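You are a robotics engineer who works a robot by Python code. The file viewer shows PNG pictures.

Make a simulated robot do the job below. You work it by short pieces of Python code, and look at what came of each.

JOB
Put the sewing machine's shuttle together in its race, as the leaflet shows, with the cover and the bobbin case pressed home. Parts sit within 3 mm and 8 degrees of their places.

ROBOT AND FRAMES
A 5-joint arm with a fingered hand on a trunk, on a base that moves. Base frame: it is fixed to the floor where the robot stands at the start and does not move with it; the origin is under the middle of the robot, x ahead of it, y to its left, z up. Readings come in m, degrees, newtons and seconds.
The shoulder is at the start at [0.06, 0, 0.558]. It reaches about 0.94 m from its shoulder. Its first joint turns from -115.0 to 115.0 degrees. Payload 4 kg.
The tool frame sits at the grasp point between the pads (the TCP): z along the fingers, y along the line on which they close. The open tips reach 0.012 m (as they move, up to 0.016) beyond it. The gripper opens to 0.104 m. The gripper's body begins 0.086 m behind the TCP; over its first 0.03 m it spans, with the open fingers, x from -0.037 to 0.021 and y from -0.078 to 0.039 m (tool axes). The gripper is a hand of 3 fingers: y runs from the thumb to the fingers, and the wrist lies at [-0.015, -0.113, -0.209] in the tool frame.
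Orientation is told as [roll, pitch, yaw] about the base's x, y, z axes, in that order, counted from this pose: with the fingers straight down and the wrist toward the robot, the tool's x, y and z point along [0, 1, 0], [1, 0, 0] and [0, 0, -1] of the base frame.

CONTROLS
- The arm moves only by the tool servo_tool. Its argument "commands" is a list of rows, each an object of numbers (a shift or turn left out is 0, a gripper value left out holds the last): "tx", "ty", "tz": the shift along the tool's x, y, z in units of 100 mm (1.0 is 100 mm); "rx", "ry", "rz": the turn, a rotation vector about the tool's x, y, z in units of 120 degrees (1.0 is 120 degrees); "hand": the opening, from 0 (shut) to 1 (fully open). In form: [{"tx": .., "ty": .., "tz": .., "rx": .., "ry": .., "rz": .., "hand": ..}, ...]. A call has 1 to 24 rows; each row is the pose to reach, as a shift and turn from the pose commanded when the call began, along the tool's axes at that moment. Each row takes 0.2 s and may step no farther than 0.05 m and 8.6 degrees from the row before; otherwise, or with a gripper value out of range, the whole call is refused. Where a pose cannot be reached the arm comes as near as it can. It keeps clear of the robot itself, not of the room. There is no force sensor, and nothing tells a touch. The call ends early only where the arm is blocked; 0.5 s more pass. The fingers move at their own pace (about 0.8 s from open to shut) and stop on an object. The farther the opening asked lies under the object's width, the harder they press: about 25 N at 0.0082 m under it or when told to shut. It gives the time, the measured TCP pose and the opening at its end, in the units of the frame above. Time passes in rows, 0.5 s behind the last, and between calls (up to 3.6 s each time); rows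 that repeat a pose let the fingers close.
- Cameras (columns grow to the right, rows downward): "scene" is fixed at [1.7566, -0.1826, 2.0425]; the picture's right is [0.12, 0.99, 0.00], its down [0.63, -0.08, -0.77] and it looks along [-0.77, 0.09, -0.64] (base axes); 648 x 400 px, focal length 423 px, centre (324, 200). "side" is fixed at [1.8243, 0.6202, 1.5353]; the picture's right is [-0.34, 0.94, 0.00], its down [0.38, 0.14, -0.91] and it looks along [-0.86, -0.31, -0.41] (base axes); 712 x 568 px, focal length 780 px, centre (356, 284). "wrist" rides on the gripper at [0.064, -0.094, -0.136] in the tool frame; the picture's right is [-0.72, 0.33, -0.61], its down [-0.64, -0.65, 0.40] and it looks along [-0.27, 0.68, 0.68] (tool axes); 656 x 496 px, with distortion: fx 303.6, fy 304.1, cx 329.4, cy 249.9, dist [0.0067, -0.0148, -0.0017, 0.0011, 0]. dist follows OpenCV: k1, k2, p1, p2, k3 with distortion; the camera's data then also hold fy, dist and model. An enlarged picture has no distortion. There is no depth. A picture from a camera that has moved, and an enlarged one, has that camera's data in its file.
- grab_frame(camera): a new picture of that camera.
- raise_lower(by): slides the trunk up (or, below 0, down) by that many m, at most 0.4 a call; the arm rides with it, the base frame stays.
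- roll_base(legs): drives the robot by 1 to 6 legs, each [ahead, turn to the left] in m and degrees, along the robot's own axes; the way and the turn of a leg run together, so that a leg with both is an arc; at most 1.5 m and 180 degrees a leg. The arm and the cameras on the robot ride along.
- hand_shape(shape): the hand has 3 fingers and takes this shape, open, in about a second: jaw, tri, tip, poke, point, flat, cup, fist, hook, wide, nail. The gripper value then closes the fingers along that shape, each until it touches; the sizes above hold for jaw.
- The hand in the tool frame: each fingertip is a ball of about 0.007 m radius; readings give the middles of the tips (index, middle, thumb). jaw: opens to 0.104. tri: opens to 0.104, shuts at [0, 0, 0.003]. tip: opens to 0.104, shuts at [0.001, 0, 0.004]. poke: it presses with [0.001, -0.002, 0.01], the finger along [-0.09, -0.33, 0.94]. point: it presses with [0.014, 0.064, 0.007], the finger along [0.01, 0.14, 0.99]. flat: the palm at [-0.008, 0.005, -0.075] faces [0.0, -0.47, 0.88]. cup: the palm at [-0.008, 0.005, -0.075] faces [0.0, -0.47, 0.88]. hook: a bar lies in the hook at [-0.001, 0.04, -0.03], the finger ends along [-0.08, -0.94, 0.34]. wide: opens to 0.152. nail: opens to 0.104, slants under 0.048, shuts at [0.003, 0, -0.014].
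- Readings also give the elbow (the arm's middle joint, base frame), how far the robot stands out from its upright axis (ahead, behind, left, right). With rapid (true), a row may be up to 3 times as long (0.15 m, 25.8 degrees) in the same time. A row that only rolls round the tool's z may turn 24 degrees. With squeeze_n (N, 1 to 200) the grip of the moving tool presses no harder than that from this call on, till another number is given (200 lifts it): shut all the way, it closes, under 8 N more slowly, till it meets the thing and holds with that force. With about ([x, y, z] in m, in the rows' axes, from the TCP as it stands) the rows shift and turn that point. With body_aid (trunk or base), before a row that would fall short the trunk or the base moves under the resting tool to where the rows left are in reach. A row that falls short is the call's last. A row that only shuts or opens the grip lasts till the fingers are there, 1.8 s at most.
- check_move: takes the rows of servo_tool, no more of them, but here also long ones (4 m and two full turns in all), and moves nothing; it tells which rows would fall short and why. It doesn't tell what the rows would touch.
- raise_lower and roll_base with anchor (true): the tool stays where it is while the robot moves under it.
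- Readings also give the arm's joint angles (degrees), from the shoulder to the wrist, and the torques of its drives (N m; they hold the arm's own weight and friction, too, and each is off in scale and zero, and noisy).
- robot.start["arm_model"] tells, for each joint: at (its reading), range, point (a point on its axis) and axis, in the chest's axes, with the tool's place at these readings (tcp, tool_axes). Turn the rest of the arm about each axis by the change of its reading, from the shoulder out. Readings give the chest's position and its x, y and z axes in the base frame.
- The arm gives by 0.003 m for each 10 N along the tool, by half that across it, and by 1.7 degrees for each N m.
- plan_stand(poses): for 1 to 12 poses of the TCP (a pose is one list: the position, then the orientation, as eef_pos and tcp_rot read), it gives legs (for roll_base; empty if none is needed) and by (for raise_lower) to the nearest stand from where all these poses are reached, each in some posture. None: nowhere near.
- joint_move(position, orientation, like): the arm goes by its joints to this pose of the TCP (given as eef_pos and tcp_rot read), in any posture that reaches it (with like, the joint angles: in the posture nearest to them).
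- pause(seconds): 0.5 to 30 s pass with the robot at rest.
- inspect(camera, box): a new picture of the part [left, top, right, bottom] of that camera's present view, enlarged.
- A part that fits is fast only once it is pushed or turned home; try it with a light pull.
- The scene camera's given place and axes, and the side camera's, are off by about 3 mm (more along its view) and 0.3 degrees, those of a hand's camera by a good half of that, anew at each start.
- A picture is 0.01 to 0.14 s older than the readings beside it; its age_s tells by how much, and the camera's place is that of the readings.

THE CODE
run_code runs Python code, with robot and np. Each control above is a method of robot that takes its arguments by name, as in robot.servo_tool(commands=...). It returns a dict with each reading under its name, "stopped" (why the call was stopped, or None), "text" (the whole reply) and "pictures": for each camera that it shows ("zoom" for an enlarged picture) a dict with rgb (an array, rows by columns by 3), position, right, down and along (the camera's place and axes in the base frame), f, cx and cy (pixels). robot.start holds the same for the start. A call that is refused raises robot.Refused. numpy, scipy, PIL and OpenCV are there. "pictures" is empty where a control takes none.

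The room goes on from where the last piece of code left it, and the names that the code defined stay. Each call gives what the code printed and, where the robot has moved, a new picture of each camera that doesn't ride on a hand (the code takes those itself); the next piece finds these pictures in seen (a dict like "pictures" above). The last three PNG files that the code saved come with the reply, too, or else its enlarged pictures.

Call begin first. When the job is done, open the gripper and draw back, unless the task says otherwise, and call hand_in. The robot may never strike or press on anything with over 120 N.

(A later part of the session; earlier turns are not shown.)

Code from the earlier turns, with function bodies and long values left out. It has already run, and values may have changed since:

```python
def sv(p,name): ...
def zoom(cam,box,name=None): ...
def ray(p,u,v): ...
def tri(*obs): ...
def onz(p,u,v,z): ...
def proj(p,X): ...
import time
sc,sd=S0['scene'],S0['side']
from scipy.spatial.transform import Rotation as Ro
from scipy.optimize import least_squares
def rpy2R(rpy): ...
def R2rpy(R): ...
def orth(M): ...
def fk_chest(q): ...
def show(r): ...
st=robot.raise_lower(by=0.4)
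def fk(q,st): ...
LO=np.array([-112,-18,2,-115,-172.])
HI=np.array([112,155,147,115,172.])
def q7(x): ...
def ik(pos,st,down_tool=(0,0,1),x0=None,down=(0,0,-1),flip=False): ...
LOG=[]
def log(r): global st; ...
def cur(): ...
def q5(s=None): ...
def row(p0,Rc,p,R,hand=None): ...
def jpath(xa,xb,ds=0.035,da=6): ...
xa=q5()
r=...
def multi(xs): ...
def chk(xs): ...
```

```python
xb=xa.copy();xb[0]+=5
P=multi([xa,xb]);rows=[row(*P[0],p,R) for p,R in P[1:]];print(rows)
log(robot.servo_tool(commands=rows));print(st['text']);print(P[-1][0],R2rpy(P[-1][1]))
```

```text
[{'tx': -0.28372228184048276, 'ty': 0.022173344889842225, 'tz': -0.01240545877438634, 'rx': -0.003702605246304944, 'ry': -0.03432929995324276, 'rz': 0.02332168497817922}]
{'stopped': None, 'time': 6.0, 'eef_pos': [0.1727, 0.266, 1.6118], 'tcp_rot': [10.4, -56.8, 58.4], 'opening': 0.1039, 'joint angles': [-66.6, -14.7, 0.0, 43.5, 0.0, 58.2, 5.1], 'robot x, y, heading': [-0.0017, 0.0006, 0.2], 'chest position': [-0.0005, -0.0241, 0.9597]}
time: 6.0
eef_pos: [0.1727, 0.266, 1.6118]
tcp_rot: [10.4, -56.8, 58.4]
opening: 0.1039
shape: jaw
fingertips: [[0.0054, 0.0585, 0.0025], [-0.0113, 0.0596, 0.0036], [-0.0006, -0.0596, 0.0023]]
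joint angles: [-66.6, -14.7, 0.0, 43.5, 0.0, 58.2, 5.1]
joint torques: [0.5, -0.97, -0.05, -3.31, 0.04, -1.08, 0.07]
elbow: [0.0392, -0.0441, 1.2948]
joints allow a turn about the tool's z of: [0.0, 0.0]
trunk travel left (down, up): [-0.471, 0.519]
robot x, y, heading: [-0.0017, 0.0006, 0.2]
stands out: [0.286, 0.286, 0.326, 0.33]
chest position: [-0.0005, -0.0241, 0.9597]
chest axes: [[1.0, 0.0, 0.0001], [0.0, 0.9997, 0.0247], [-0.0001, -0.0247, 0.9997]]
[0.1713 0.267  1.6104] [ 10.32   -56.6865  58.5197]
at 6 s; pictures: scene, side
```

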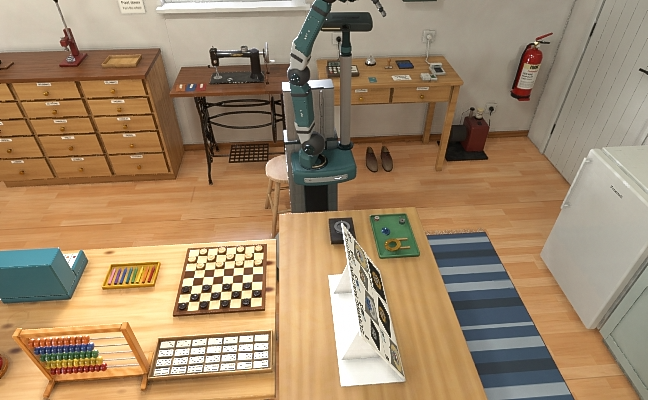

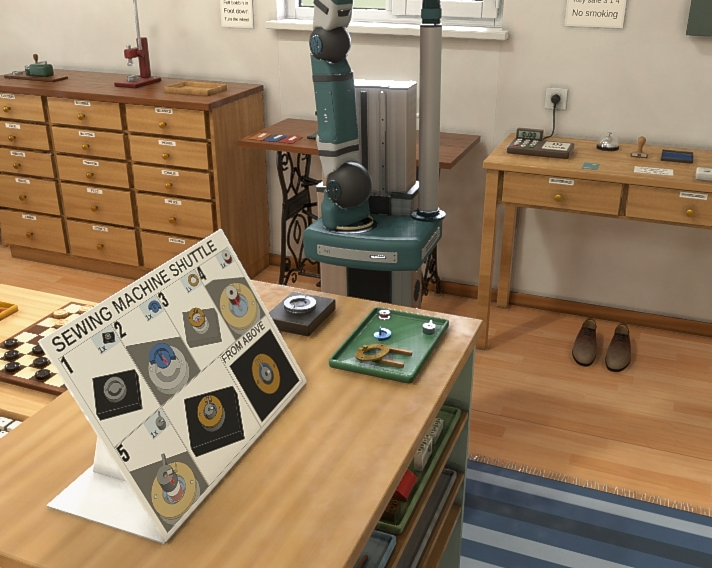

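```python
xa=q5();xb=xa.copy();xb[0]+=15;xb[1]+=3
P=multi([xa,xb]);rows=[row(*P[0],p,R) for p,R in P[1:]];print(len(rows))
print(robot.check_move(commands=rows)['text'])
log(robot.servo_tool(commands=rows));print(st['text']);print(P[-1][0],R2rpy(P[-1][1]))
```

```text
3
would fall short: row 1, 2, 3 (row 1: joint 2 at its end (1 is at the shoulder); short by 0.023 m and 3.0 degrees; no clear posture reaches the last pose from here; with body_aid the robot looks for a place from which the rows are in reach)
fingertips at the last pose, as now bent (base frame): [[0.279, 0.289, 1.638], [0.293, 0.279, 1.636], [0.233, 0.236, 1.544]]
{'stopped': None, 'time': 6.6, 'eef_pos': [0.1936, 0.2622, 1.6073], 'tcp_rot': [10.3, -56.1, 54.8], 'opening': 0.1039, 'joint angles': [-63.1, -14.3, 0.0, 43.8, 0.0, 58.2, 5.1], 'robot x, y, heading': [-0.0017, 0.0006, 0.2], 'chest position': [-0.0006, -0.0243, 0.9597]}
time: 6.6
eef_pos: [0.1936, 0.2622, 1.6073]
tcp_rot: [10.3, -56.1, 54.8]
opening: 0.1039
shape: jaw
fingertips: [[0.0054, 0.0585, 0.0025], [-0.0113, 0.0596, 0.0036], [-0.0006, -0.0596, 0.0023]]
joint angles: [-63.1, -14.3, 0.0, 43.8, 0.0, 58.2, 5.1]
joint torques: [0.5, -0.74, -0.11, -3.63, 0.01, -1.04, 0.06]
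elbow: [0.0379, -0.04, 1.2955]
out of reach, approached as far as the arm can: row 1 (row 1: joint 2 at its end (1 is at the shoulder); short by 0.013 m and 1.0 degrees)
joints allow a turn about the tool's z of: [0.0, 0.0]
trunk travel left (down, up): [-0.471, 0.519]
robot x, y, heading: [-0.0017, 0.0006, 0.2]
stands out: [0.286, 0.286, 0.326, 0.33]
chest position: [-0.0006, -0.0243, 0.9597]
chest axes: [[1.0, 0.0, 0.0003], [0.0, 0.9997, 0.025], [-0.0003, -0.025, 0.9997]]
[0.2677 0.2524 1.5942] [ 10.1293 -53.6889  43.5158]
at 7 s; pictures: scene, side
```

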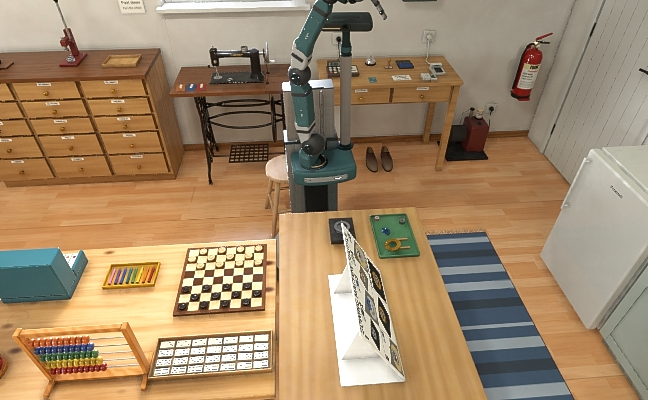

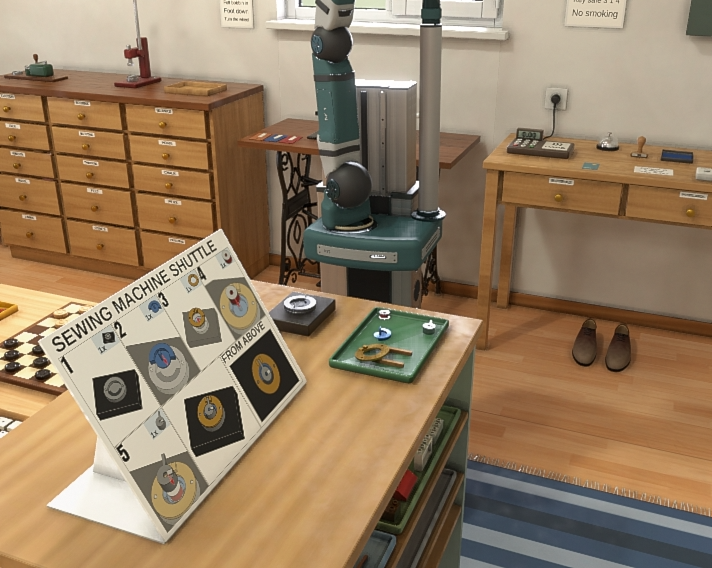

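```python
KEY='fingertips at the last pose, as now bent (base frame)'
r=robot.check_move(commands=[dict(tx=0)]);print(r['text'])
p,R=cur();print(p+np.array(st['fingertips'])@R.T)
xa=q5()
for dj in (5,10):
  xb=xa.copy();xb[0]+=dj
  P=multi([xa,xb])
  for off in (-6,-4,-2,0,2,4,6):
    rows=[row(*P[0],p+R[:,0]*off/1000,R) for p,R in P[1:]]
    print(dj,off,robot.check_move(commands=rows)['text'].split('\n')[0][:150])
```

```text
every row is in reach
fingertips at the last pose, as now bent (base frame): [[0.195, 0.304, 1.653], [0.211, 0.298, 1.652], [0.162, 0.247, 1.556]]
[[0.2084 0.2932 1.655 ]
 [0.224  0.2871 1.6537]
 [0.1757 0.2365 1.5565]]
5 -6 would fall short: row 1 (row 1: joint 2 at its end (1 is at the shoulder); short by 0.025 m and 3.0 degrees; no clear posture reaches the last pose fr
5 -4 would fall short: row 1 (row 1: joint 2 at its end (1 is at the shoulder); short by 0.013 m and 1.0 degrees; no clear posture reaches the last pose fr
5 -2 would fall short: row 1 (row 1: joint 2 at its end (1 is at the shoulder); short by 0.012 m and 1.0 degrees; no clear posture reaches the last pose fr
5 0 every row is in reach
5 2 every row is in reach
5 4 every row is in reach
5 6 every row is in reach
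10 -6 would fall short: row 1, 2 (row 1: joint 2 at its end (1 is at the shoulder); short by 0.025 m and 3.0 degrees; no clear posture reaches the last pose
10 -4 would fall short: row 1, 2 (row 1: joint 2 at its end (1 is at the shoulder); short by 0.013 m and 1.0 degrees; no clear posture reaches the last pose
10 -2 would fall short: row 1, 2 (row 1: joint 2 at its end (1 is at the shoulder); short by 0.012 m and 1.0 degrees; no clear posture reaches the last pose
10 0 would fall short: row 2 (row 2: joint 2 at its end (1 is at the shoulder); short by 0.012 m and 1.0 degrees; no clear posture reaches the last pose fr
10 2 every row is in reach
10 4 every row is in reach
10 6 every row is in reach
at 7 s; pictures: scene, side
```

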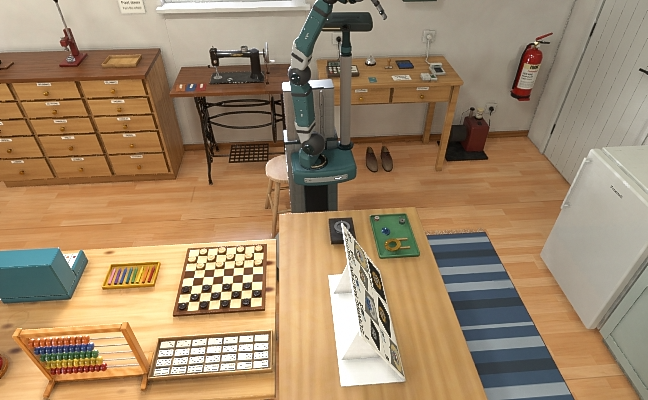

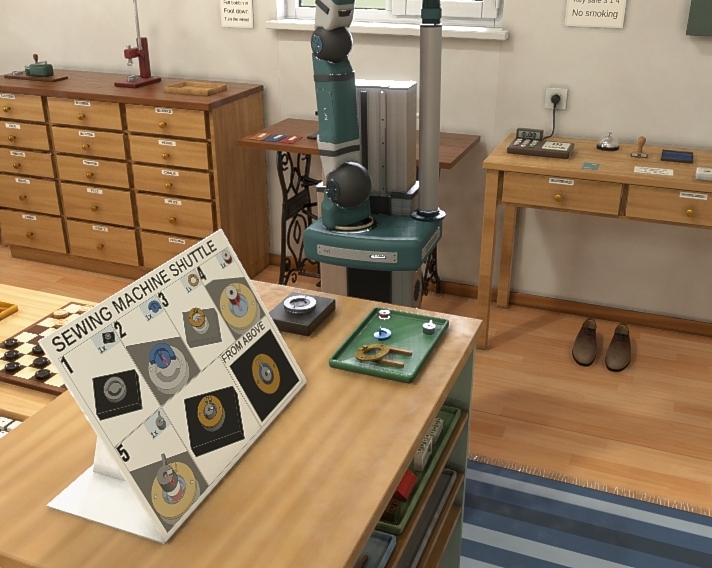

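```python
def cmdpose():
    ft=np.array(st['fingertips']);A=[];B=[]
    for t in ([0,0,0],[8.003,0.004,0],[0.002,8.001,0.005],[0.006,0.003,8.002],[-8.004,0.007,0.002],[0.004,-8.006,0.008]):
        r=robot.check_move(commands=[dict(tx=t[0],ty=t[1],tz=t[2])])
        A+=list(ft+np.array(t)*0.1);B+=list(r[KEY])
    A=np.array(A);B=np.array(B);ma,mb=A.mean(0),B.mean(0)
    R=orth((B-mb).T@(A-ma));p=mb-R@ma
    return p,R,np.abs(A@R.T+p-B).max()
t0=time.time();pc,Rc,e=cmdpose();print(pc,R2rpy(Rc),e,time.time()-t0,st['eef_pos'],st['tcp_rot'])
xa=q5()
P=multi([xa,[-25,-8,50,58,0]])
rows=[row(pc,Rc,p,R) for p,R in P]
print(len(rows),robot.check_move(commands=rows)['text'])
```

```text
[0.1801 0.2731 1.6063] [ 10.154  -55.9532  54.6008] 0.0012133208475103574 3.1921775341033936 [0.1936, 0.2622, 1.6073] [10.3, -56.1, 54.8]
8 would fall short: row 1, 2, 3, 4, 5, 6, 7, 8 (row 1: joint 2 at its end (1 is at the shoulder); short by 0.015 m and 1.0 degrees; no clear posture reaches the last pose from here; with body_aid the robot looks for a place from which the rows are in reach)
fingertips at the last pose, as now bent (base frame): [[0.476, 0.178, 1.557], [0.485, 0.163, 1.557], [0.401, 0.138, 1.477]]
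at 7 s; pictures: scene, side
```

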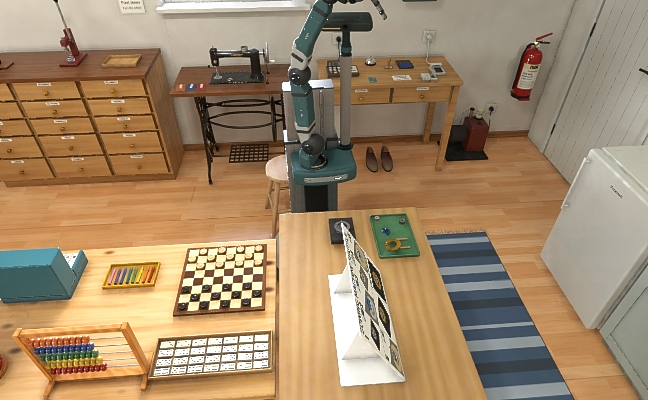

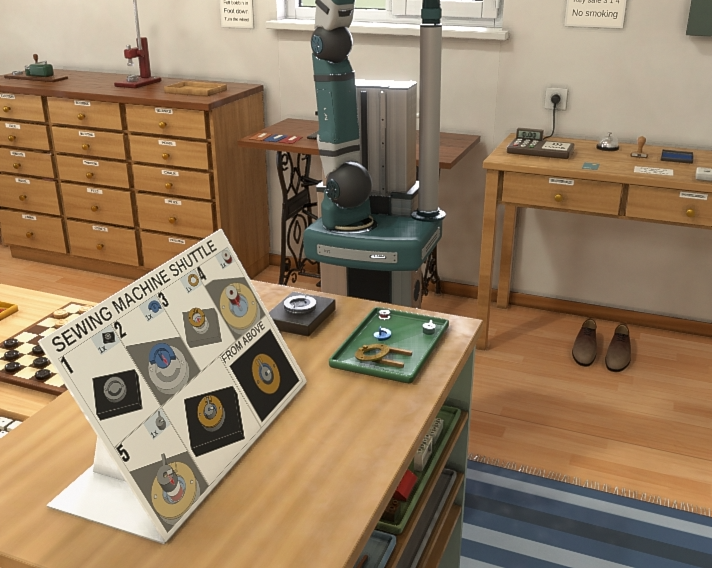

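```python
def nom(s):
    x,y,h=s['robot x, y, heading'];C=orth(np.array(s['chest axes']).T)
    H=s['chest position'][2]/C[2,2]
    d=dict(s);d['chest position']=[x,y,H];d['chest axes']=Ro.from_euler('z',h,degrees=True).as_matrix().T;return d
def ik6(p,R,s,x0,w=200):
    def f(x):
        a,B=fk(q7(x),s);return np.r_[(a-p)*1000,Ro.from_matrix(B@R.T).as_rotvec()*w]
    r=least_squares(f,np.clip(x0,LO+.01,HI-.01),bounds=(LO,HI));return r.x,r.fun
xn,e=ik6(pc,Rc,nom(st),q5());print(xn,e,q5())
def jpath(xa,xb,ds=0.035,da=6,s=None):
    n=1;s=s or nom(st)
    while True:
        P=[fk(q7(xa+(xb-xa)*i/n),s) for i in range(n+1)]
        ok=all(np.linalg.norm(P[i+1][0]-P[i][0])<=ds and np.degrees(Ro.from_matrix(P[i][1].T@P[i+1][1]).magnitude())<=da for i in range(n))
        if ok:return P
        n+=1
x,R,e=ik(np.array([0.53,0.23,1.05]),nom(st));print(x)
P=multi([xn,[-35,-8,55,58,0],x])
rows=[row(pc,Rc,p,R) for p,R in P[1:]]
print(len(rows),robot.check_move(commands=rows[:24])['text'])
```

```text
[-62.251  -18.      45.425   59.2848   5.6506] [-0.508   0.3486  0.1891 -0.2366  0.0467 -0.9038] [-63.1 -14.3  43.8  58.2   5.1]
[-24.0578   3.1791  98.9186  40.9009  -0.0053]
18 every row is in reach
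fingertips at the last pose, as now bent (base frame): [[0.581, 0.259, 1.047], [0.589, 0.244, 1.046], [0.477, 0.206, 1.048]]
at 7 s; pictures: scene, side
```

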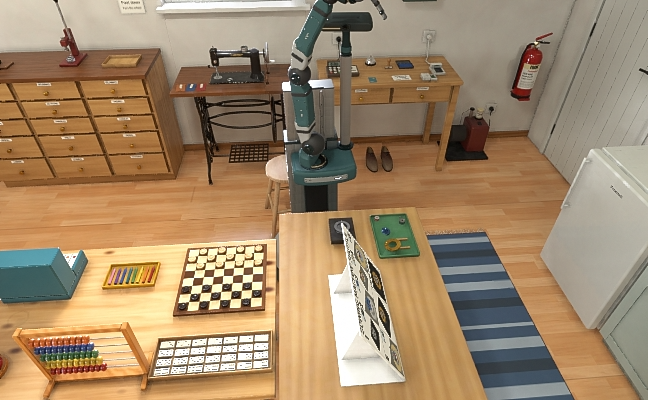

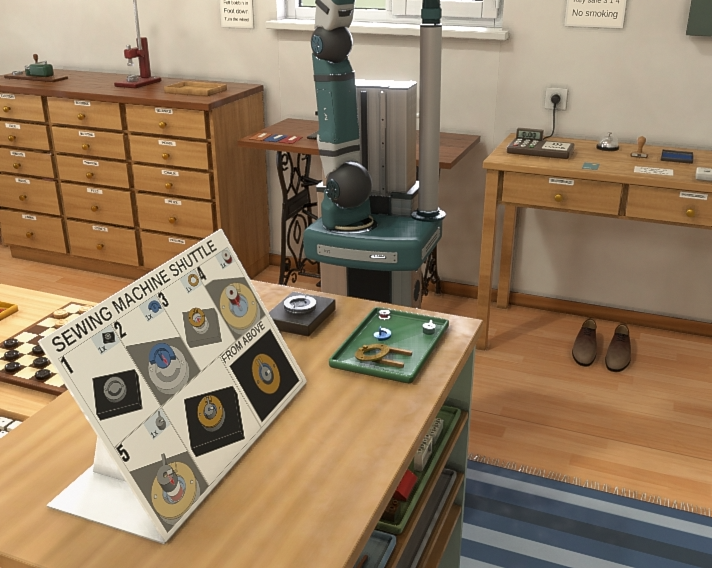

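```python
log(robot.servo_tool(commands=rows));print(st['text']);print(P[-1][0],R2rpy(P[-1][1]))
pc,Rc,e=cmdpose();print(pc,R2rpy(Rc),e)
p,R=fk(st['joint angles'],st);print(p,R2rpy(R))
W=robot.grab_frame(camera='wrist')['pictures']['wrist'];sv(W,'a.png')
```

```text
{'stopped': None, 'time': 10.6, 'eef_pos': [0.5383, 0.2095, 1.0517], 'tcp_rot': [0.9, -0.3, 25.1], 'opening': 0.1039, 'joint angles': [-24.5, 5.0, 0.0, 97.2, 0.0, 41.1, -0.6], 'robot x, y, heading': [-0.0017, 0.0006, 0.2], 'chest position': [-0.0006, -0.0239, 0.9597]}
time: 10.6
eef_pos: [0.5383, 0.2095, 1.0517]
tcp_rot: [0.9, -0.3, 25.1]
opening: 0.1039
shape: jaw
fingertips: [[0.0054, 0.0585, 0.0025], [-0.0113, 0.0596, 0.0036], [-0.0006, -0.0596, 0.0023]]
joint angles: [-24.5, 5.0, 0.0, 97.2, 0.0, 41.1, -0.6]
joint torques: [0.22, -10.89, -0.07, -7.67, 0.02, -0.62, 0.11]
elbow: [0.1232, 0.0266, 1.2907]
joints allow a turn about the tool's z of: [0.0, 0.0]
trunk travel left (down, up): [-0.471, 0.519]
robot x, y, heading: [-0.0017, 0.0006, 0.2]
stands out: [0.616, 0.286, 0.326, 0.33]
chest position: [-0.0006, -0.0239, 0.9597]
chest axes: [[1.0, 0.0, 0.0002], [0.0, 0.9997, 0.0246], [-0.0002, -0.0246, 0.9997]]
[0.53 0.23 1.05] [ 0.     -0.     24.2606]
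[0.5302 0.2302 1.0499] [-0.0033 -0.017  24.2676] 0.0009304320007280653
[0.5388 0.2086 1.0523] [ 0.9176 -0.3027 24.9778]
at 11 s; pictures: scene, side, a.png
```

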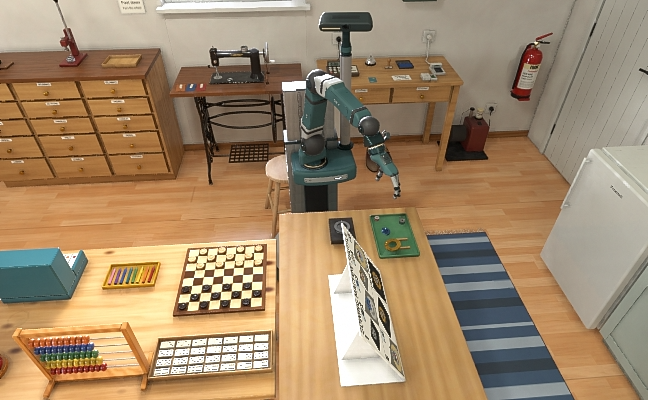

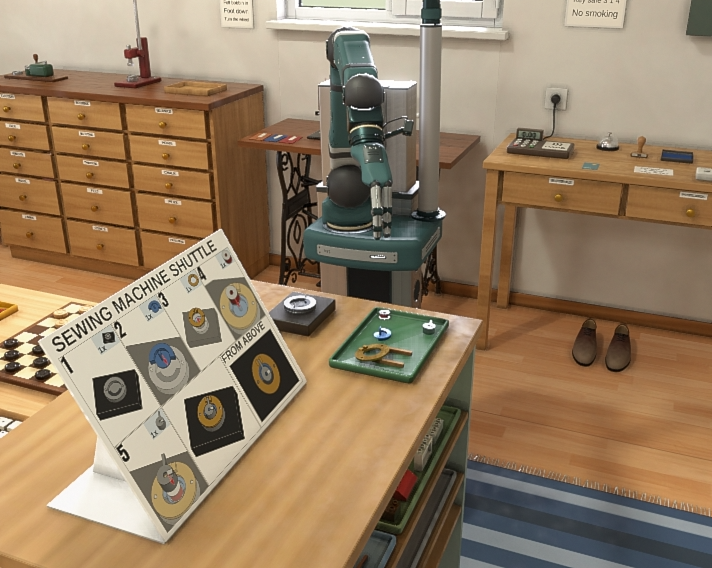

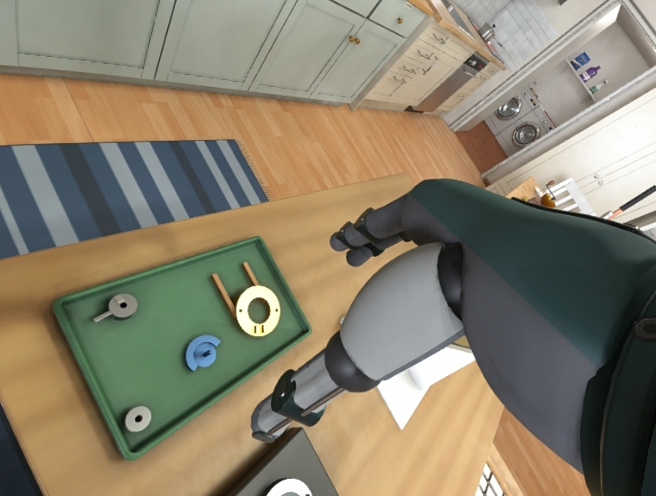

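```python
CMD=[P[-1][0].copy(),P[-1][1].copy()];XN=x.copy()
def send(P,hand=None,quiet=False,**kw):
    global st
    for i in range(0,len(P),24):
        ch=P[i:i+24]
        rows=[row(CMD[0],CMD[1],c[0],c[1],c[2] if len(c)>2 else hand) for c in ch]
        r=robot.servo_tool(commands=rows,**kw);st=r;LOG.append(r)
        bad=r['stopped'] or 'out of reach' in r['text']
        if bad:
            print('!!',r['stopped'],[l for l in r['text'].split('\n') if 'reach' in l or 'block' in l]);resync();show(r);return False
        CMD[0],CMD[1]=ch[-1][0].copy(),ch[-1][1].copy()
    if not quiet:show(st)
    return True
def resync():
    global XN
    p,R,e=cmdpose();CMD[0],CMD[1]=p,R
    XN,e=ik6(p,R,nom(st),q5());print('resync',p,R2rpy(R),XN,np.linalg.norm(e))
def jgo(*xs,**kw):
    global XN
    P=multi([XN]+list(xs))[1:]
    ok=send(P,**kw)
    if ok:XN=np.array(xs[-1],float)
    return ok
def wr(name=None):
    p=robot.grab_frame(camera='wrist')['pictures']['wrist']
    if name:sv(p,name)
    return p
xt=[-75,20,85,85,0];p,R=fk(q7(xt),nom(st));print(p,R2rpy(R))
P=multi([XN,[-30,10,85,60,0],xt])[1:]
print(robot.check_move(commands=[row(*CMD,p,R) for p,R in P])['text'])
```

```text
[0.153  0.4183 0.9849] [ 0.0022 47.0015 75.2   ]
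every row is in reach
fingertips at the last pose, as now bent (base frame): [[0.157, 0.456, 0.941], [0.174, 0.451, 0.939], [0.143, 0.378, 1.027]]
at 11 s; pictures: scene, side
```

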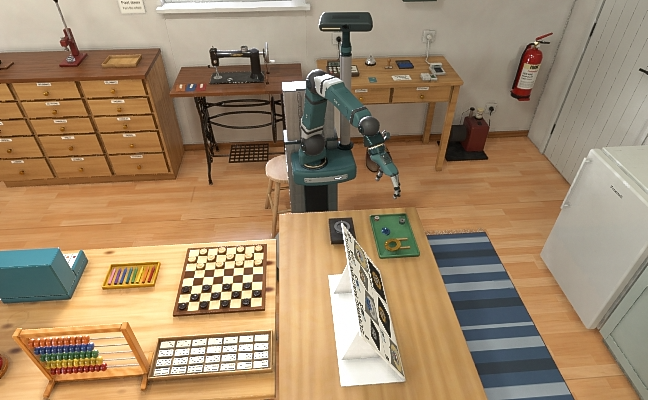

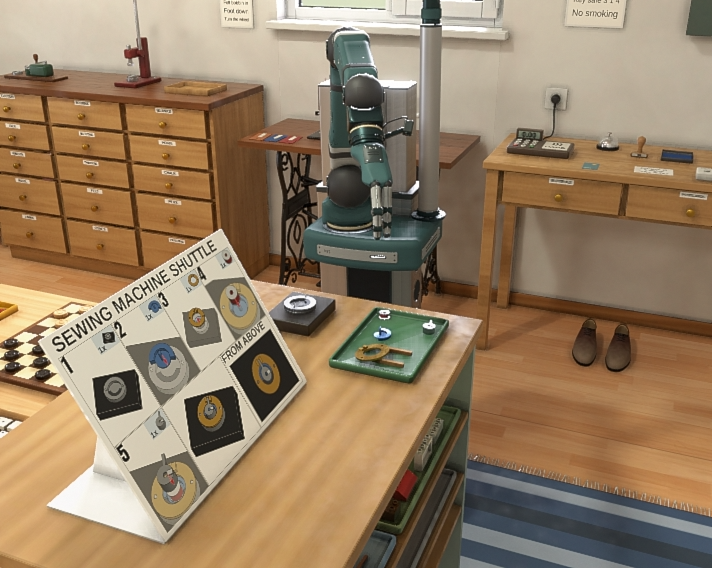

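```python
jgo([-30,10,85,60,0],[-60,25,75,90,0]);print(st['chest axes'])
W=wr('a.png')
```

```text
{'stopped': None, 'time': 13.7, 'eef_pos': [0.2729, 0.4057, 1.0024], 'tcp_rot': [0.5, 46.7, 60.6], 'opening': 0.104, 'joint angles': [-61.7, 30.0, 0.0, 69.1, 0.0, 91.8, 1.7], 'robot x, y, heading': [-0.0017, 0.0006, 0.2], 'chest position': [-0.0005, -0.0239, 0.9597]}
[[1.0, 0.0, 0.0001], [0.0, 0.9997, 0.0246], [-0.0001, -0.0246, 0.9997]]
at 14 s; pictures: scene, side, a.png
```

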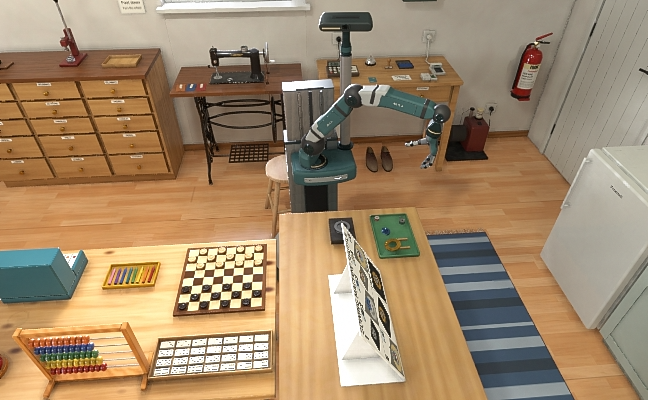

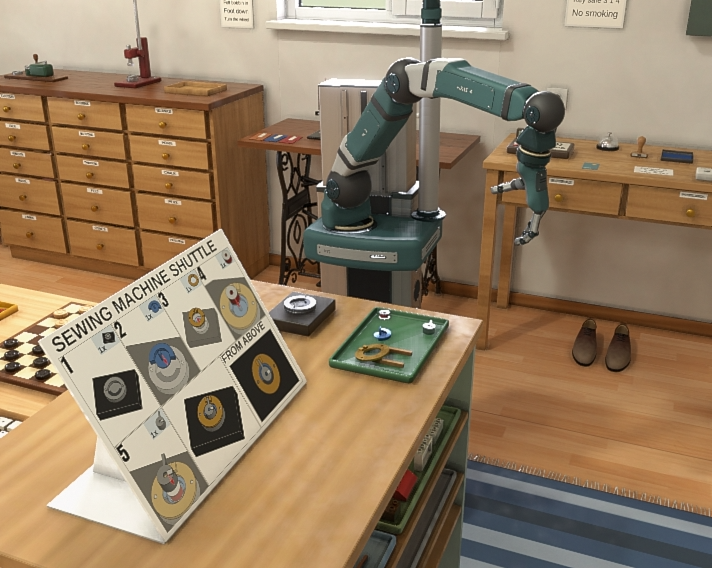

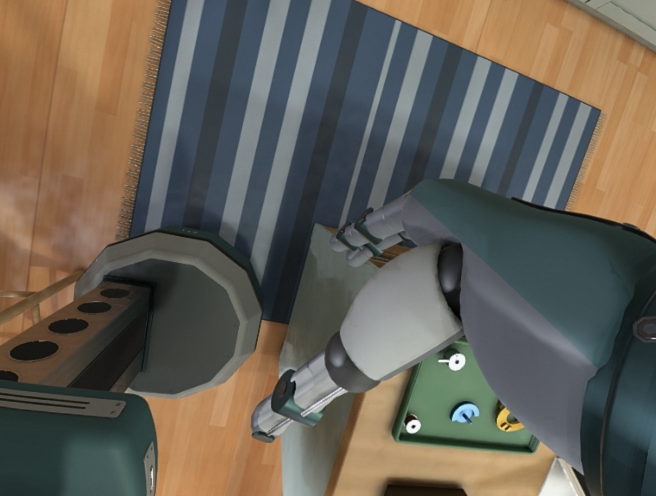

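```python
for nm,(u,v) in dict(rugedge1=(263,320),rugedge2=(287,323),rugfr1=(132,235),rugfr2=(172,2),rugfar1=(358,2),rugfar2=(600,110),rugfar3=(566,210),tabfoot=(315,224),tabfoot2=(281,360),tabfoot3=(283,490),stool=(85,270),base1=(262,310),base2=(220,243),base3=(160,230)).items(): print(nm,onz(W,u,v,0.005))
for nm,(u,v) in dict(te1=(327,494),te2=(357,392)).items(): print(nm,onz(W,u,v,0.83))
zoom('wrist',[0,150,400,496],'a.png')
```

```text
rugedge1 [ 0.2931 -0.0435  0.005 ]
rugedge2 [ 0.3894 -0.0424  0.005 ]
rugfr1 [-0.2089  0.2018  0.005 ]
rugfr2 [-0.1818  0.9618  0.005 ]
rugfar1 [0.3954 1.1499 0.005 ]
rugfar2 [1.5141 1.1011 0.005 ]
rugfar3 [1.5104 0.6645 0.005 ]
tabfoot [0.4148 0.3724 0.005 ]
tabfoot2 [ 0.3973 -0.2061  0.005 ]
tabfoot3 [ 0.5317 -0.8459  0.005 ]
stool [-0.3432  0.0487  0.005 ]
base1 [ 0.2815 -0.0027  0.005 ]
base2 [0.0841 0.2313 0.005 ]
base3 [-0.1221  0.2377  0.005 ]
te1 [0.3812 0.0839 0.83  ]
te2 [0.3855 0.2403 0.83  ]
at 14 s; pictures: a.png
```

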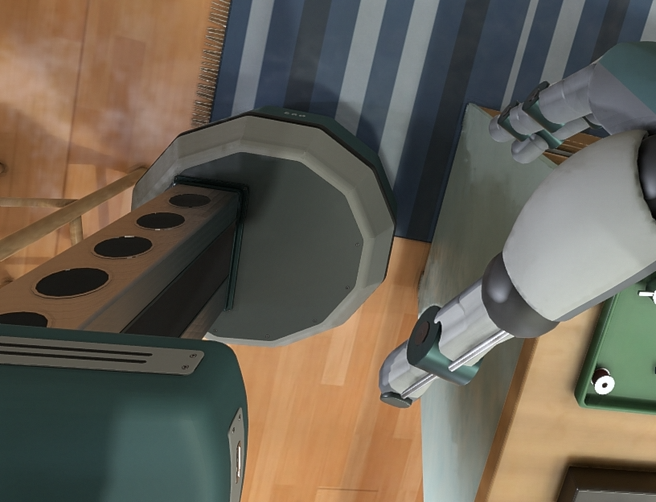

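```python
CAMP=np.array([0.064,-0.094,-0.136])
def lgo(pos,down_tool=(0,0,1),**kw):
    x,R,e=ik(np.array(pos),nom(st),down_tool,x0=XN)
    if e>0.5: print('ik err',e,x);return False
    return jgo(x,**kw)
p,R=cur();print(R.T@(W['position']-p),R.T@W['right'],R.T@W['down'],R.T@W['along'])
dt=np.array([0,0.6,0.8])
lgo([0.50,0.27,1.05],dt);lgo([0.50,0.25,0.93],dt)
W=wr('a.png');V={'w1':W}
```

```text
[ 0.064  -0.0934 -0.1336] [-0.7213  0.3243 -0.612 ] [-0.6388 -0.6532  0.4067] [-0.2679  0.6841  0.6783]
{'stopped': None, 'time': 16.3, 'eef_pos': [0.4995, 0.2699, 1.0494], 'tcp_rot': [1.5, 36.9, 31.5], 'opening': 0.104, 'joint angles': [-32.1, 32.4, 0.0, 55.5, 0.0, 92.7, 1.6], 'robot x, y, heading': [-0.0017, 0.0006, 0.2], 'chest position': [-0.0005, -0.0239, 0.9597]}
{'stopped': None, 'time': 17.3, 'eef_pos': [0.501, 0.2492, 0.9282], 'tcp_rot': [1.5, 37.0, 29.7], 'opening': 0.104, 'joint angles': [-30.0, 31.1, 0.0, 76.9, 0.0, 72.8, 1.2], 'robot x, y, heading': [-0.0017, 0.0006, 0.2], 'chest position': [-0.0005, -0.0239, 0.9597]}
at 17 s; pictures: scene, side, a.png
```

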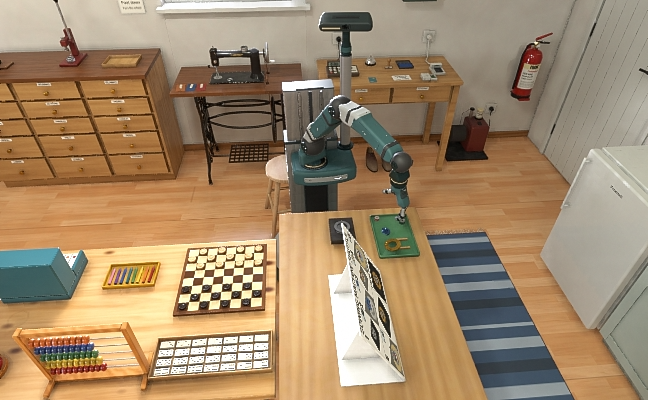

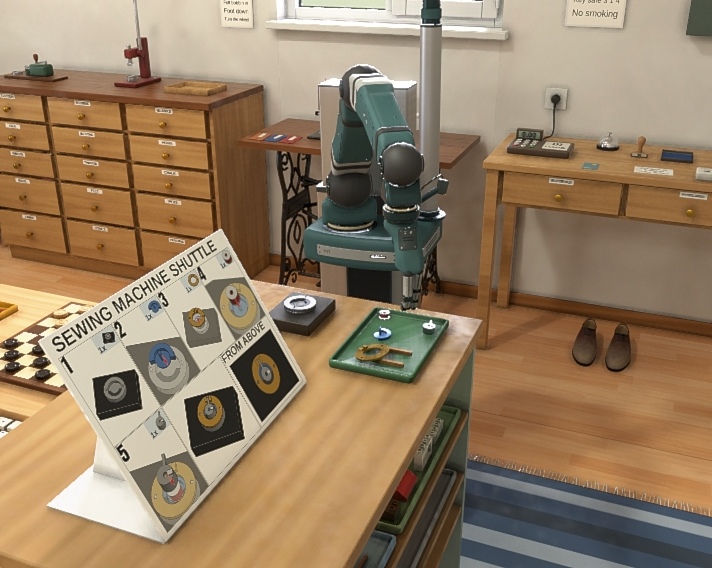

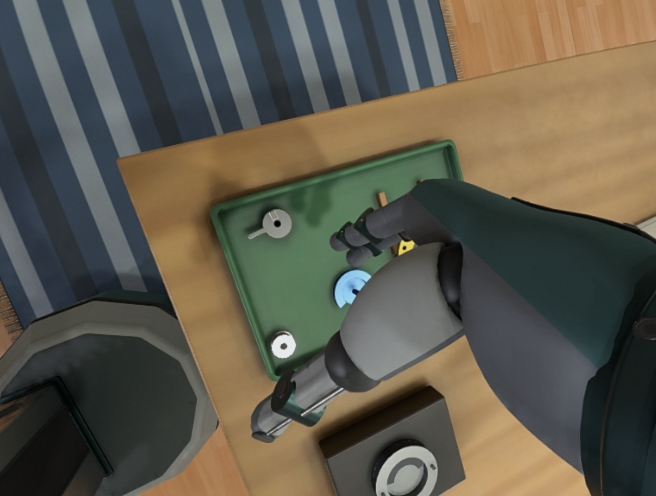

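```python
OBJ=dict(race=[0.5287,0.0399,0.868],bob=[0.4684,0.1983,0.842],case=[0.4998,0.2992,0.842],hook=[0.5477,0.215,0.838],cover=[0.6287,0.226,0.843])
def zat(X,half=55,name=None,W=None,cam='wrist'):
    W=W or robot.grab_frame(camera=cam)['pictures'][cam]
    H,Wd=W['rgb'].shape[:2]
    u,v=proj(W,X);hv=half*H/Wd
    u=np.clip(u,half,Wd-half);v=np.clip(v,hv,H-hv)
    return zoom(cam,[int(u-half),int(v-hv),int(u+half),int(v+hv)],name)
V['case1']=zat(OBJ['case'],40,'b.png');V['bob1']=zat(OBJ['bob'],40,'c.png')
lgo([0.62,0.20,0.93],dt)
W=wr('a.png');V['w2']=W
```

```text
{'stopped': None, 'time': 18.5, 'eef_pos': [0.6192, 0.2009, 0.9277], 'tcp_rot': [1.6, 36.6, 20.3], 'opening': 0.104, 'joint angles': [-20.2, 49.2, 0.0, 46.1, 0.0, 84.9, 1.0], 'robot x, y, heading': [-0.0017, 0.0006, 0.2], 'chest position': [-0.0006, -0.0238, 0.9597]}
at 18 s; pictures: scene, side, b.png, c.png, a.png
```

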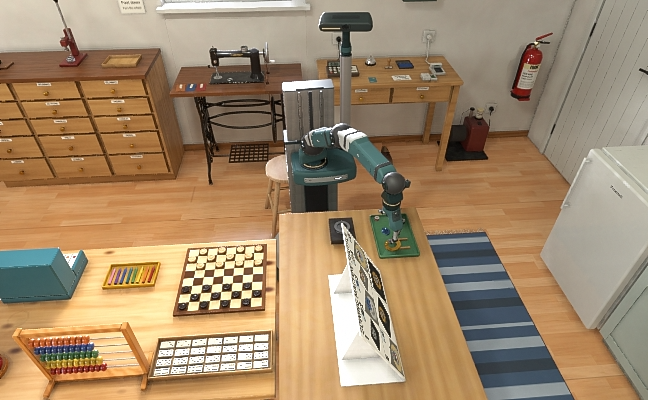

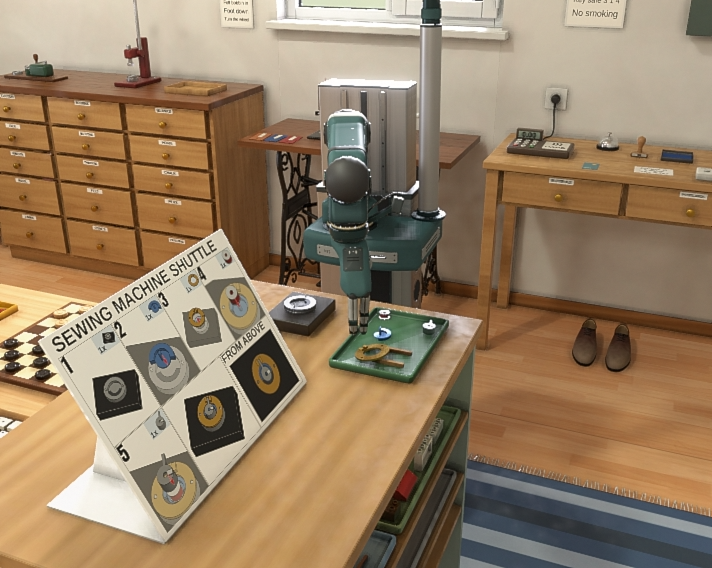

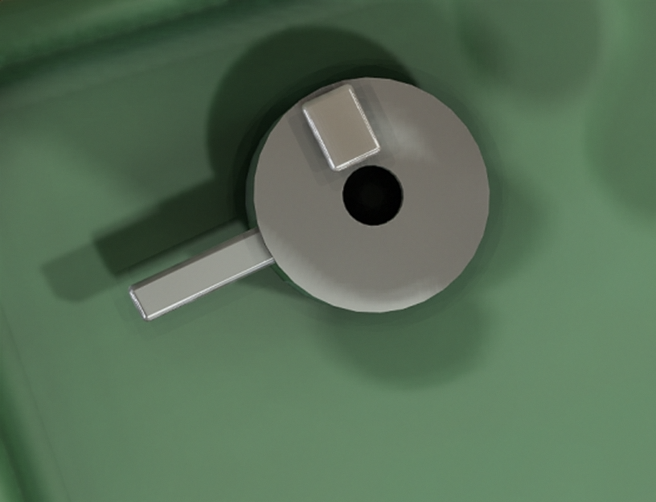

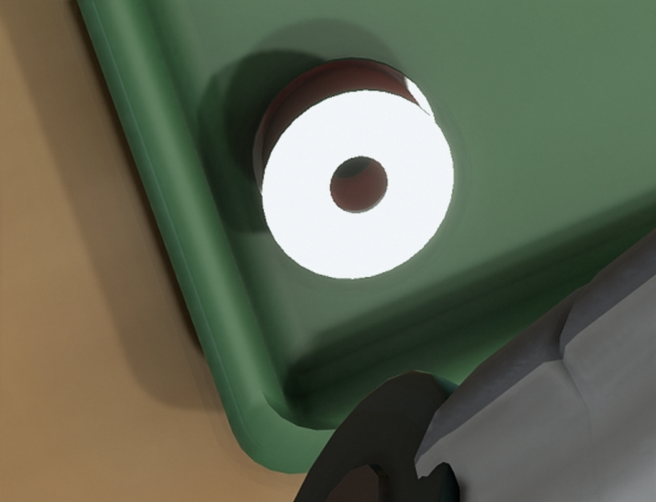

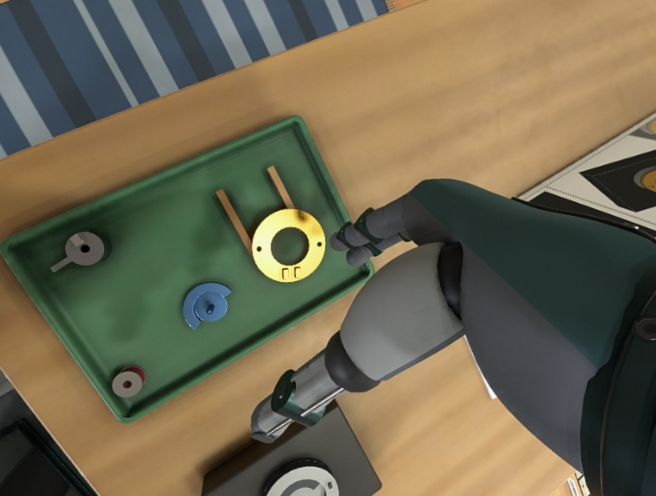

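```python
V['hook2']=zat(OBJ['hook'],45,'a.png');V['cover2']=zat(OBJ['cover'],60,'b.png');V['case2']=zat(OBJ['case'],50,'c.png');V['bob2']=zat(OBJ['bob'],45)
for k in ['w2','hook2','cover2','case2']:print(V[k]['position'],V[k]['along'])
print(robot.pause(seconds=0.5)['eef_pos'])
```

```text
[0.6038 0.2581 1.0948] [ 0.2155 -0.1875 -0.9584]
[0.6038 0.2581 1.0948] [ 0.2155 -0.1875 -0.9584]
[0.6038 0.2581 1.0948] [ 0.2155 -0.1875 -0.9584]
[0.6038 0.2581 1.0948] [ 0.2155 -0.1875 -0.9584]
[0.6203, 0.2012, 0.9275]
at 19 s; pictures: scene, side, a.png, b.png, c.png
```

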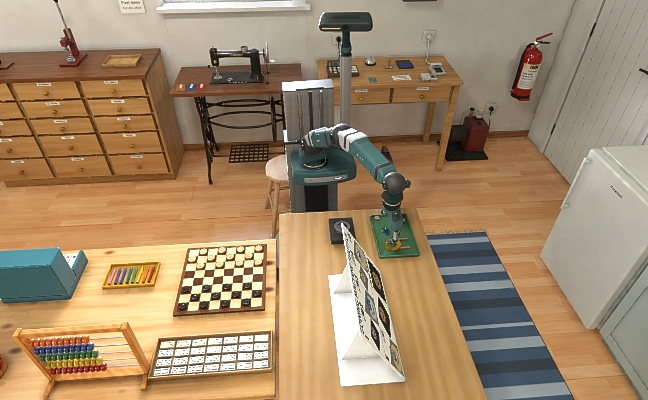

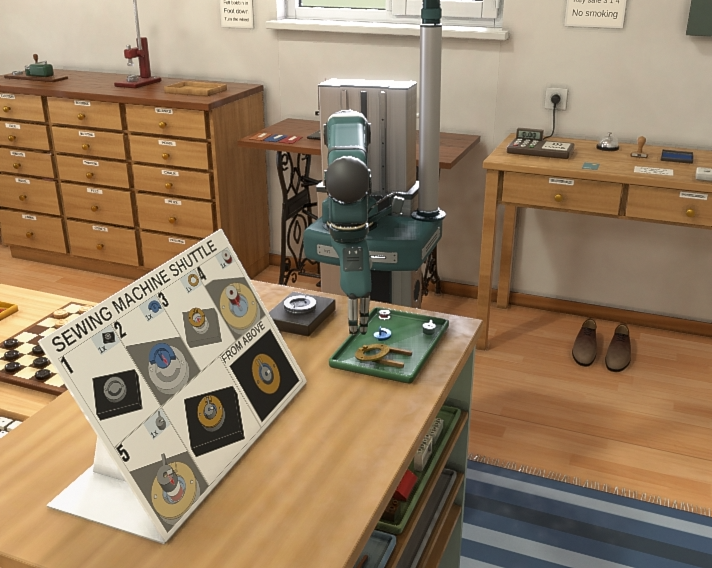

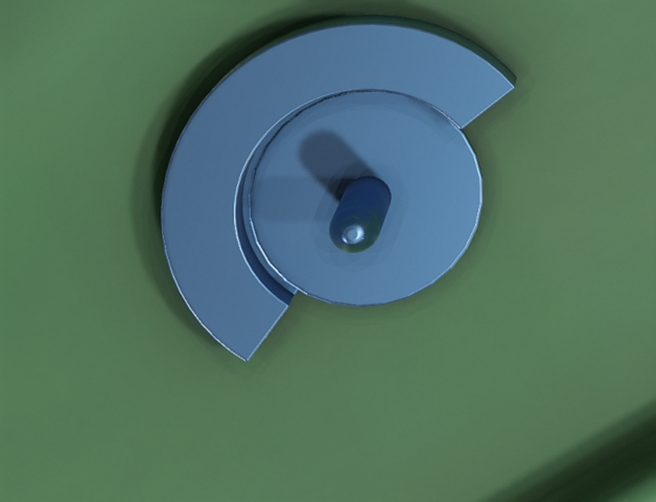

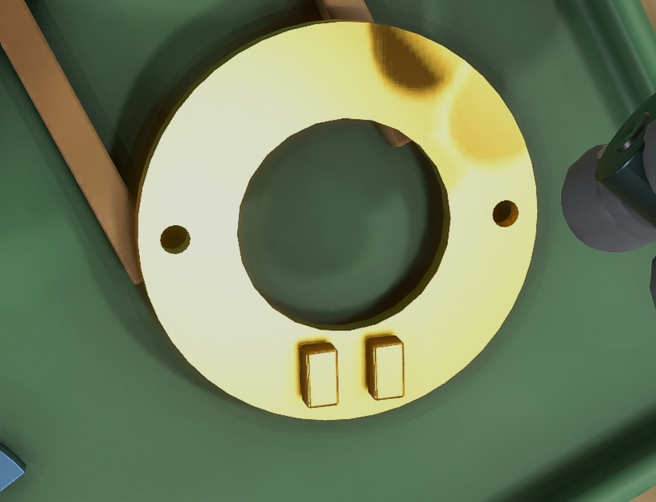

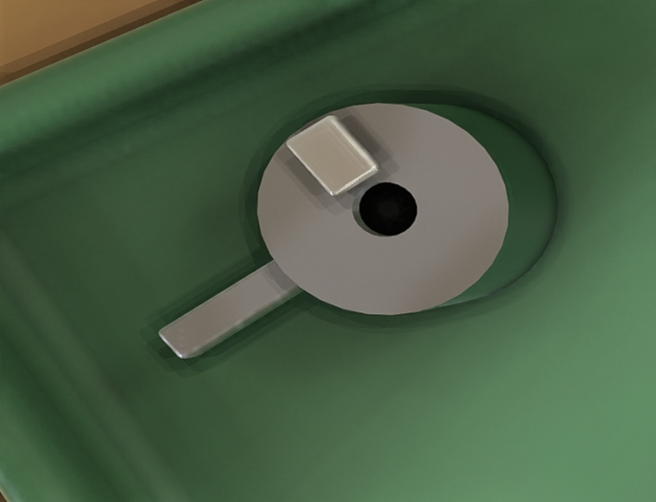

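```python
lgo([0.55,0.10,0.97],dt);lgo([0.55,0.0,0.96],dt)
W=wr('a.png');V['w3']=W;V['race3']=zat(OBJ['race'],60,'b.png');V['hook3']=zat(OBJ['hook'],45,'c.png')
```

```text
{'stopped': None, 'time': 20.5, 'eef_pos': [0.5504, 0.0982, 0.9696], 'tcp_rot': [1.7, 36.8, 11.7], 'opening': 0.104, 'joint angles': [-12.2, 26.9, 0.0, 76.4, 0.0, 76.8, 1.5], 'robot x, y, heading': [-0.0017, 0.0006, 0.2], 'chest position': [-0.0004, -0.024, 0.9597]}
{'stopped': None, 'time': 21.7, 'eef_pos': [0.5515, -0.0011, 0.9582], 'tcp_rot': [1.8, 36.7, 0.1], 'opening': 0.104, 'joint angles': [-0.7, 24.2, 0.0, 81.6, 0.0, 74.1, 1.7], 'robot x, y, heading': [-0.0017, 0.0006, 0.2], 'chest position': [-0.0004, -0.0241, 0.9597]}
at 22 s; pictures: scene, side, a.png, b.png, c.png
```

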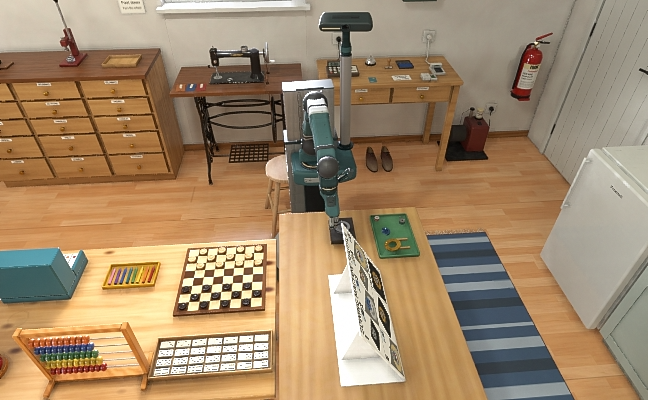

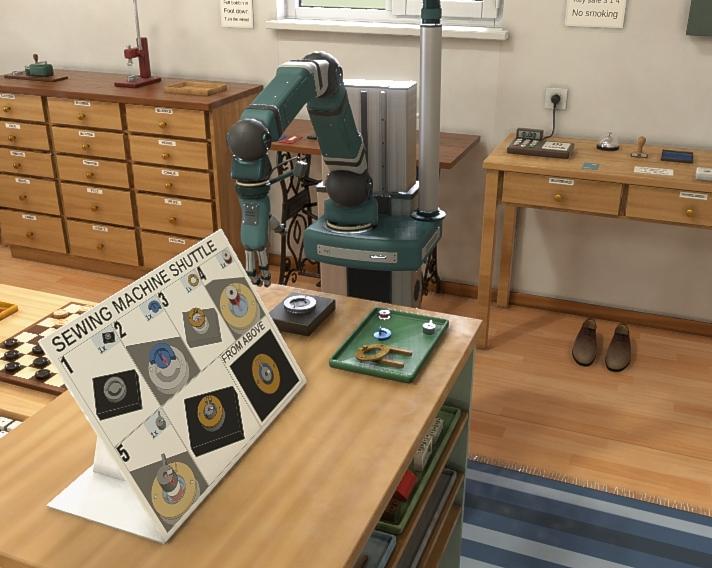

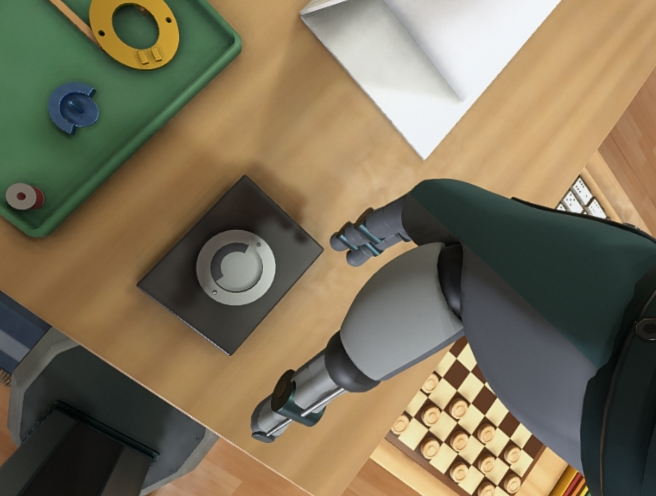

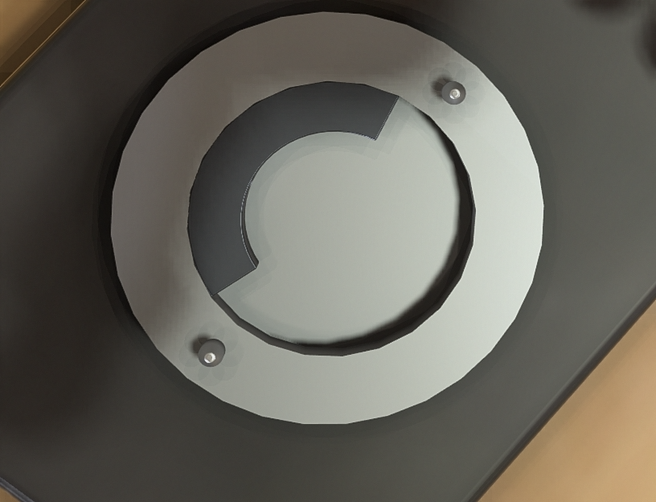

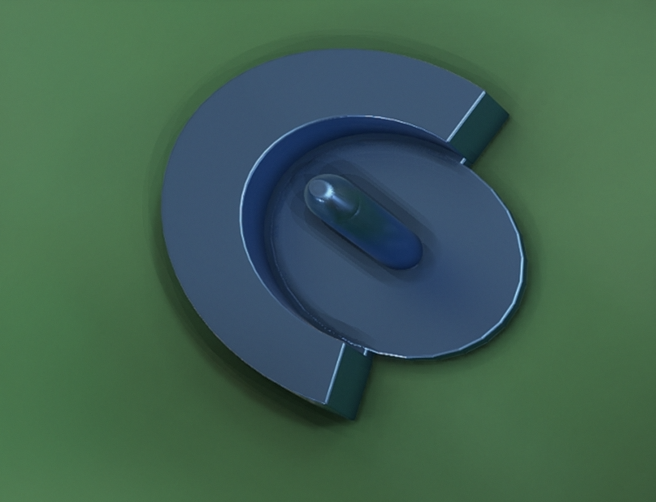

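```python
V['bob3']=zat(OBJ['bob'],40)
lgo([0.54,0.10,0.93],(0,0.15,1))
W=wr();V['w4']=W;V['cover4']=zat(OBJ['cover'],60,'a.png')
lgo([0.50,0.02,0.93],(0,0,1))
lgo([0.58,0.03,0.93],(0,0,1))
W=wr('c.png');V['w5']=W;V['race5']=zat(OBJ['race'],70,'b.png')
```

```text
{'stopped': None, 'time': 23.0, 'eef_pos': [0.5444, 0.0768, 0.931], 'tcp_rot': [1.3, 8.3, 10.3], 'opening': 0.104, 'joint angles': [-9.9, 8.2, 0.0, 110.9, 0.0, 32.5, -0.4], 'robot x, y, heading': [-0.0017, 0.0006, 0.2], 'chest position': [-0.0003, -0.0242, 0.9597]}
{'stopped': None, 'time': 24.1, 'eef_pos': [0.5037, -0.0034, 0.9296], 'tcp_rot': [1.1, -0.4, 1.2], 'opening': 0.104, 'joint angles': [-0.6, -4.3, 0.0, 127.5, 0.0, 19.5, -0.7], 'robot x, y, heading': [-0.0017, 0.0006, 0.2], 'chest position': [-0.0002, -0.0239, 0.9597]}
{'stopped': None, 'time': 24.9, 'eef_pos': [0.5836, 0.0076, 0.9312], 'tcp_rot': [1.1, 0.3, 2.2], 'opening': 0.104, 'joint angles': [-1.7, 8.8, 0.0, 112.3, 0.0, 22.2, -0.6], 'robot x, y, heading': [-0.0017, 0.0006, 0.2], 'chest position': [-0.0007, -0.024, 0.9597]}
at 25 s; pictures: scene, side, a.png, c.png, b.png
```

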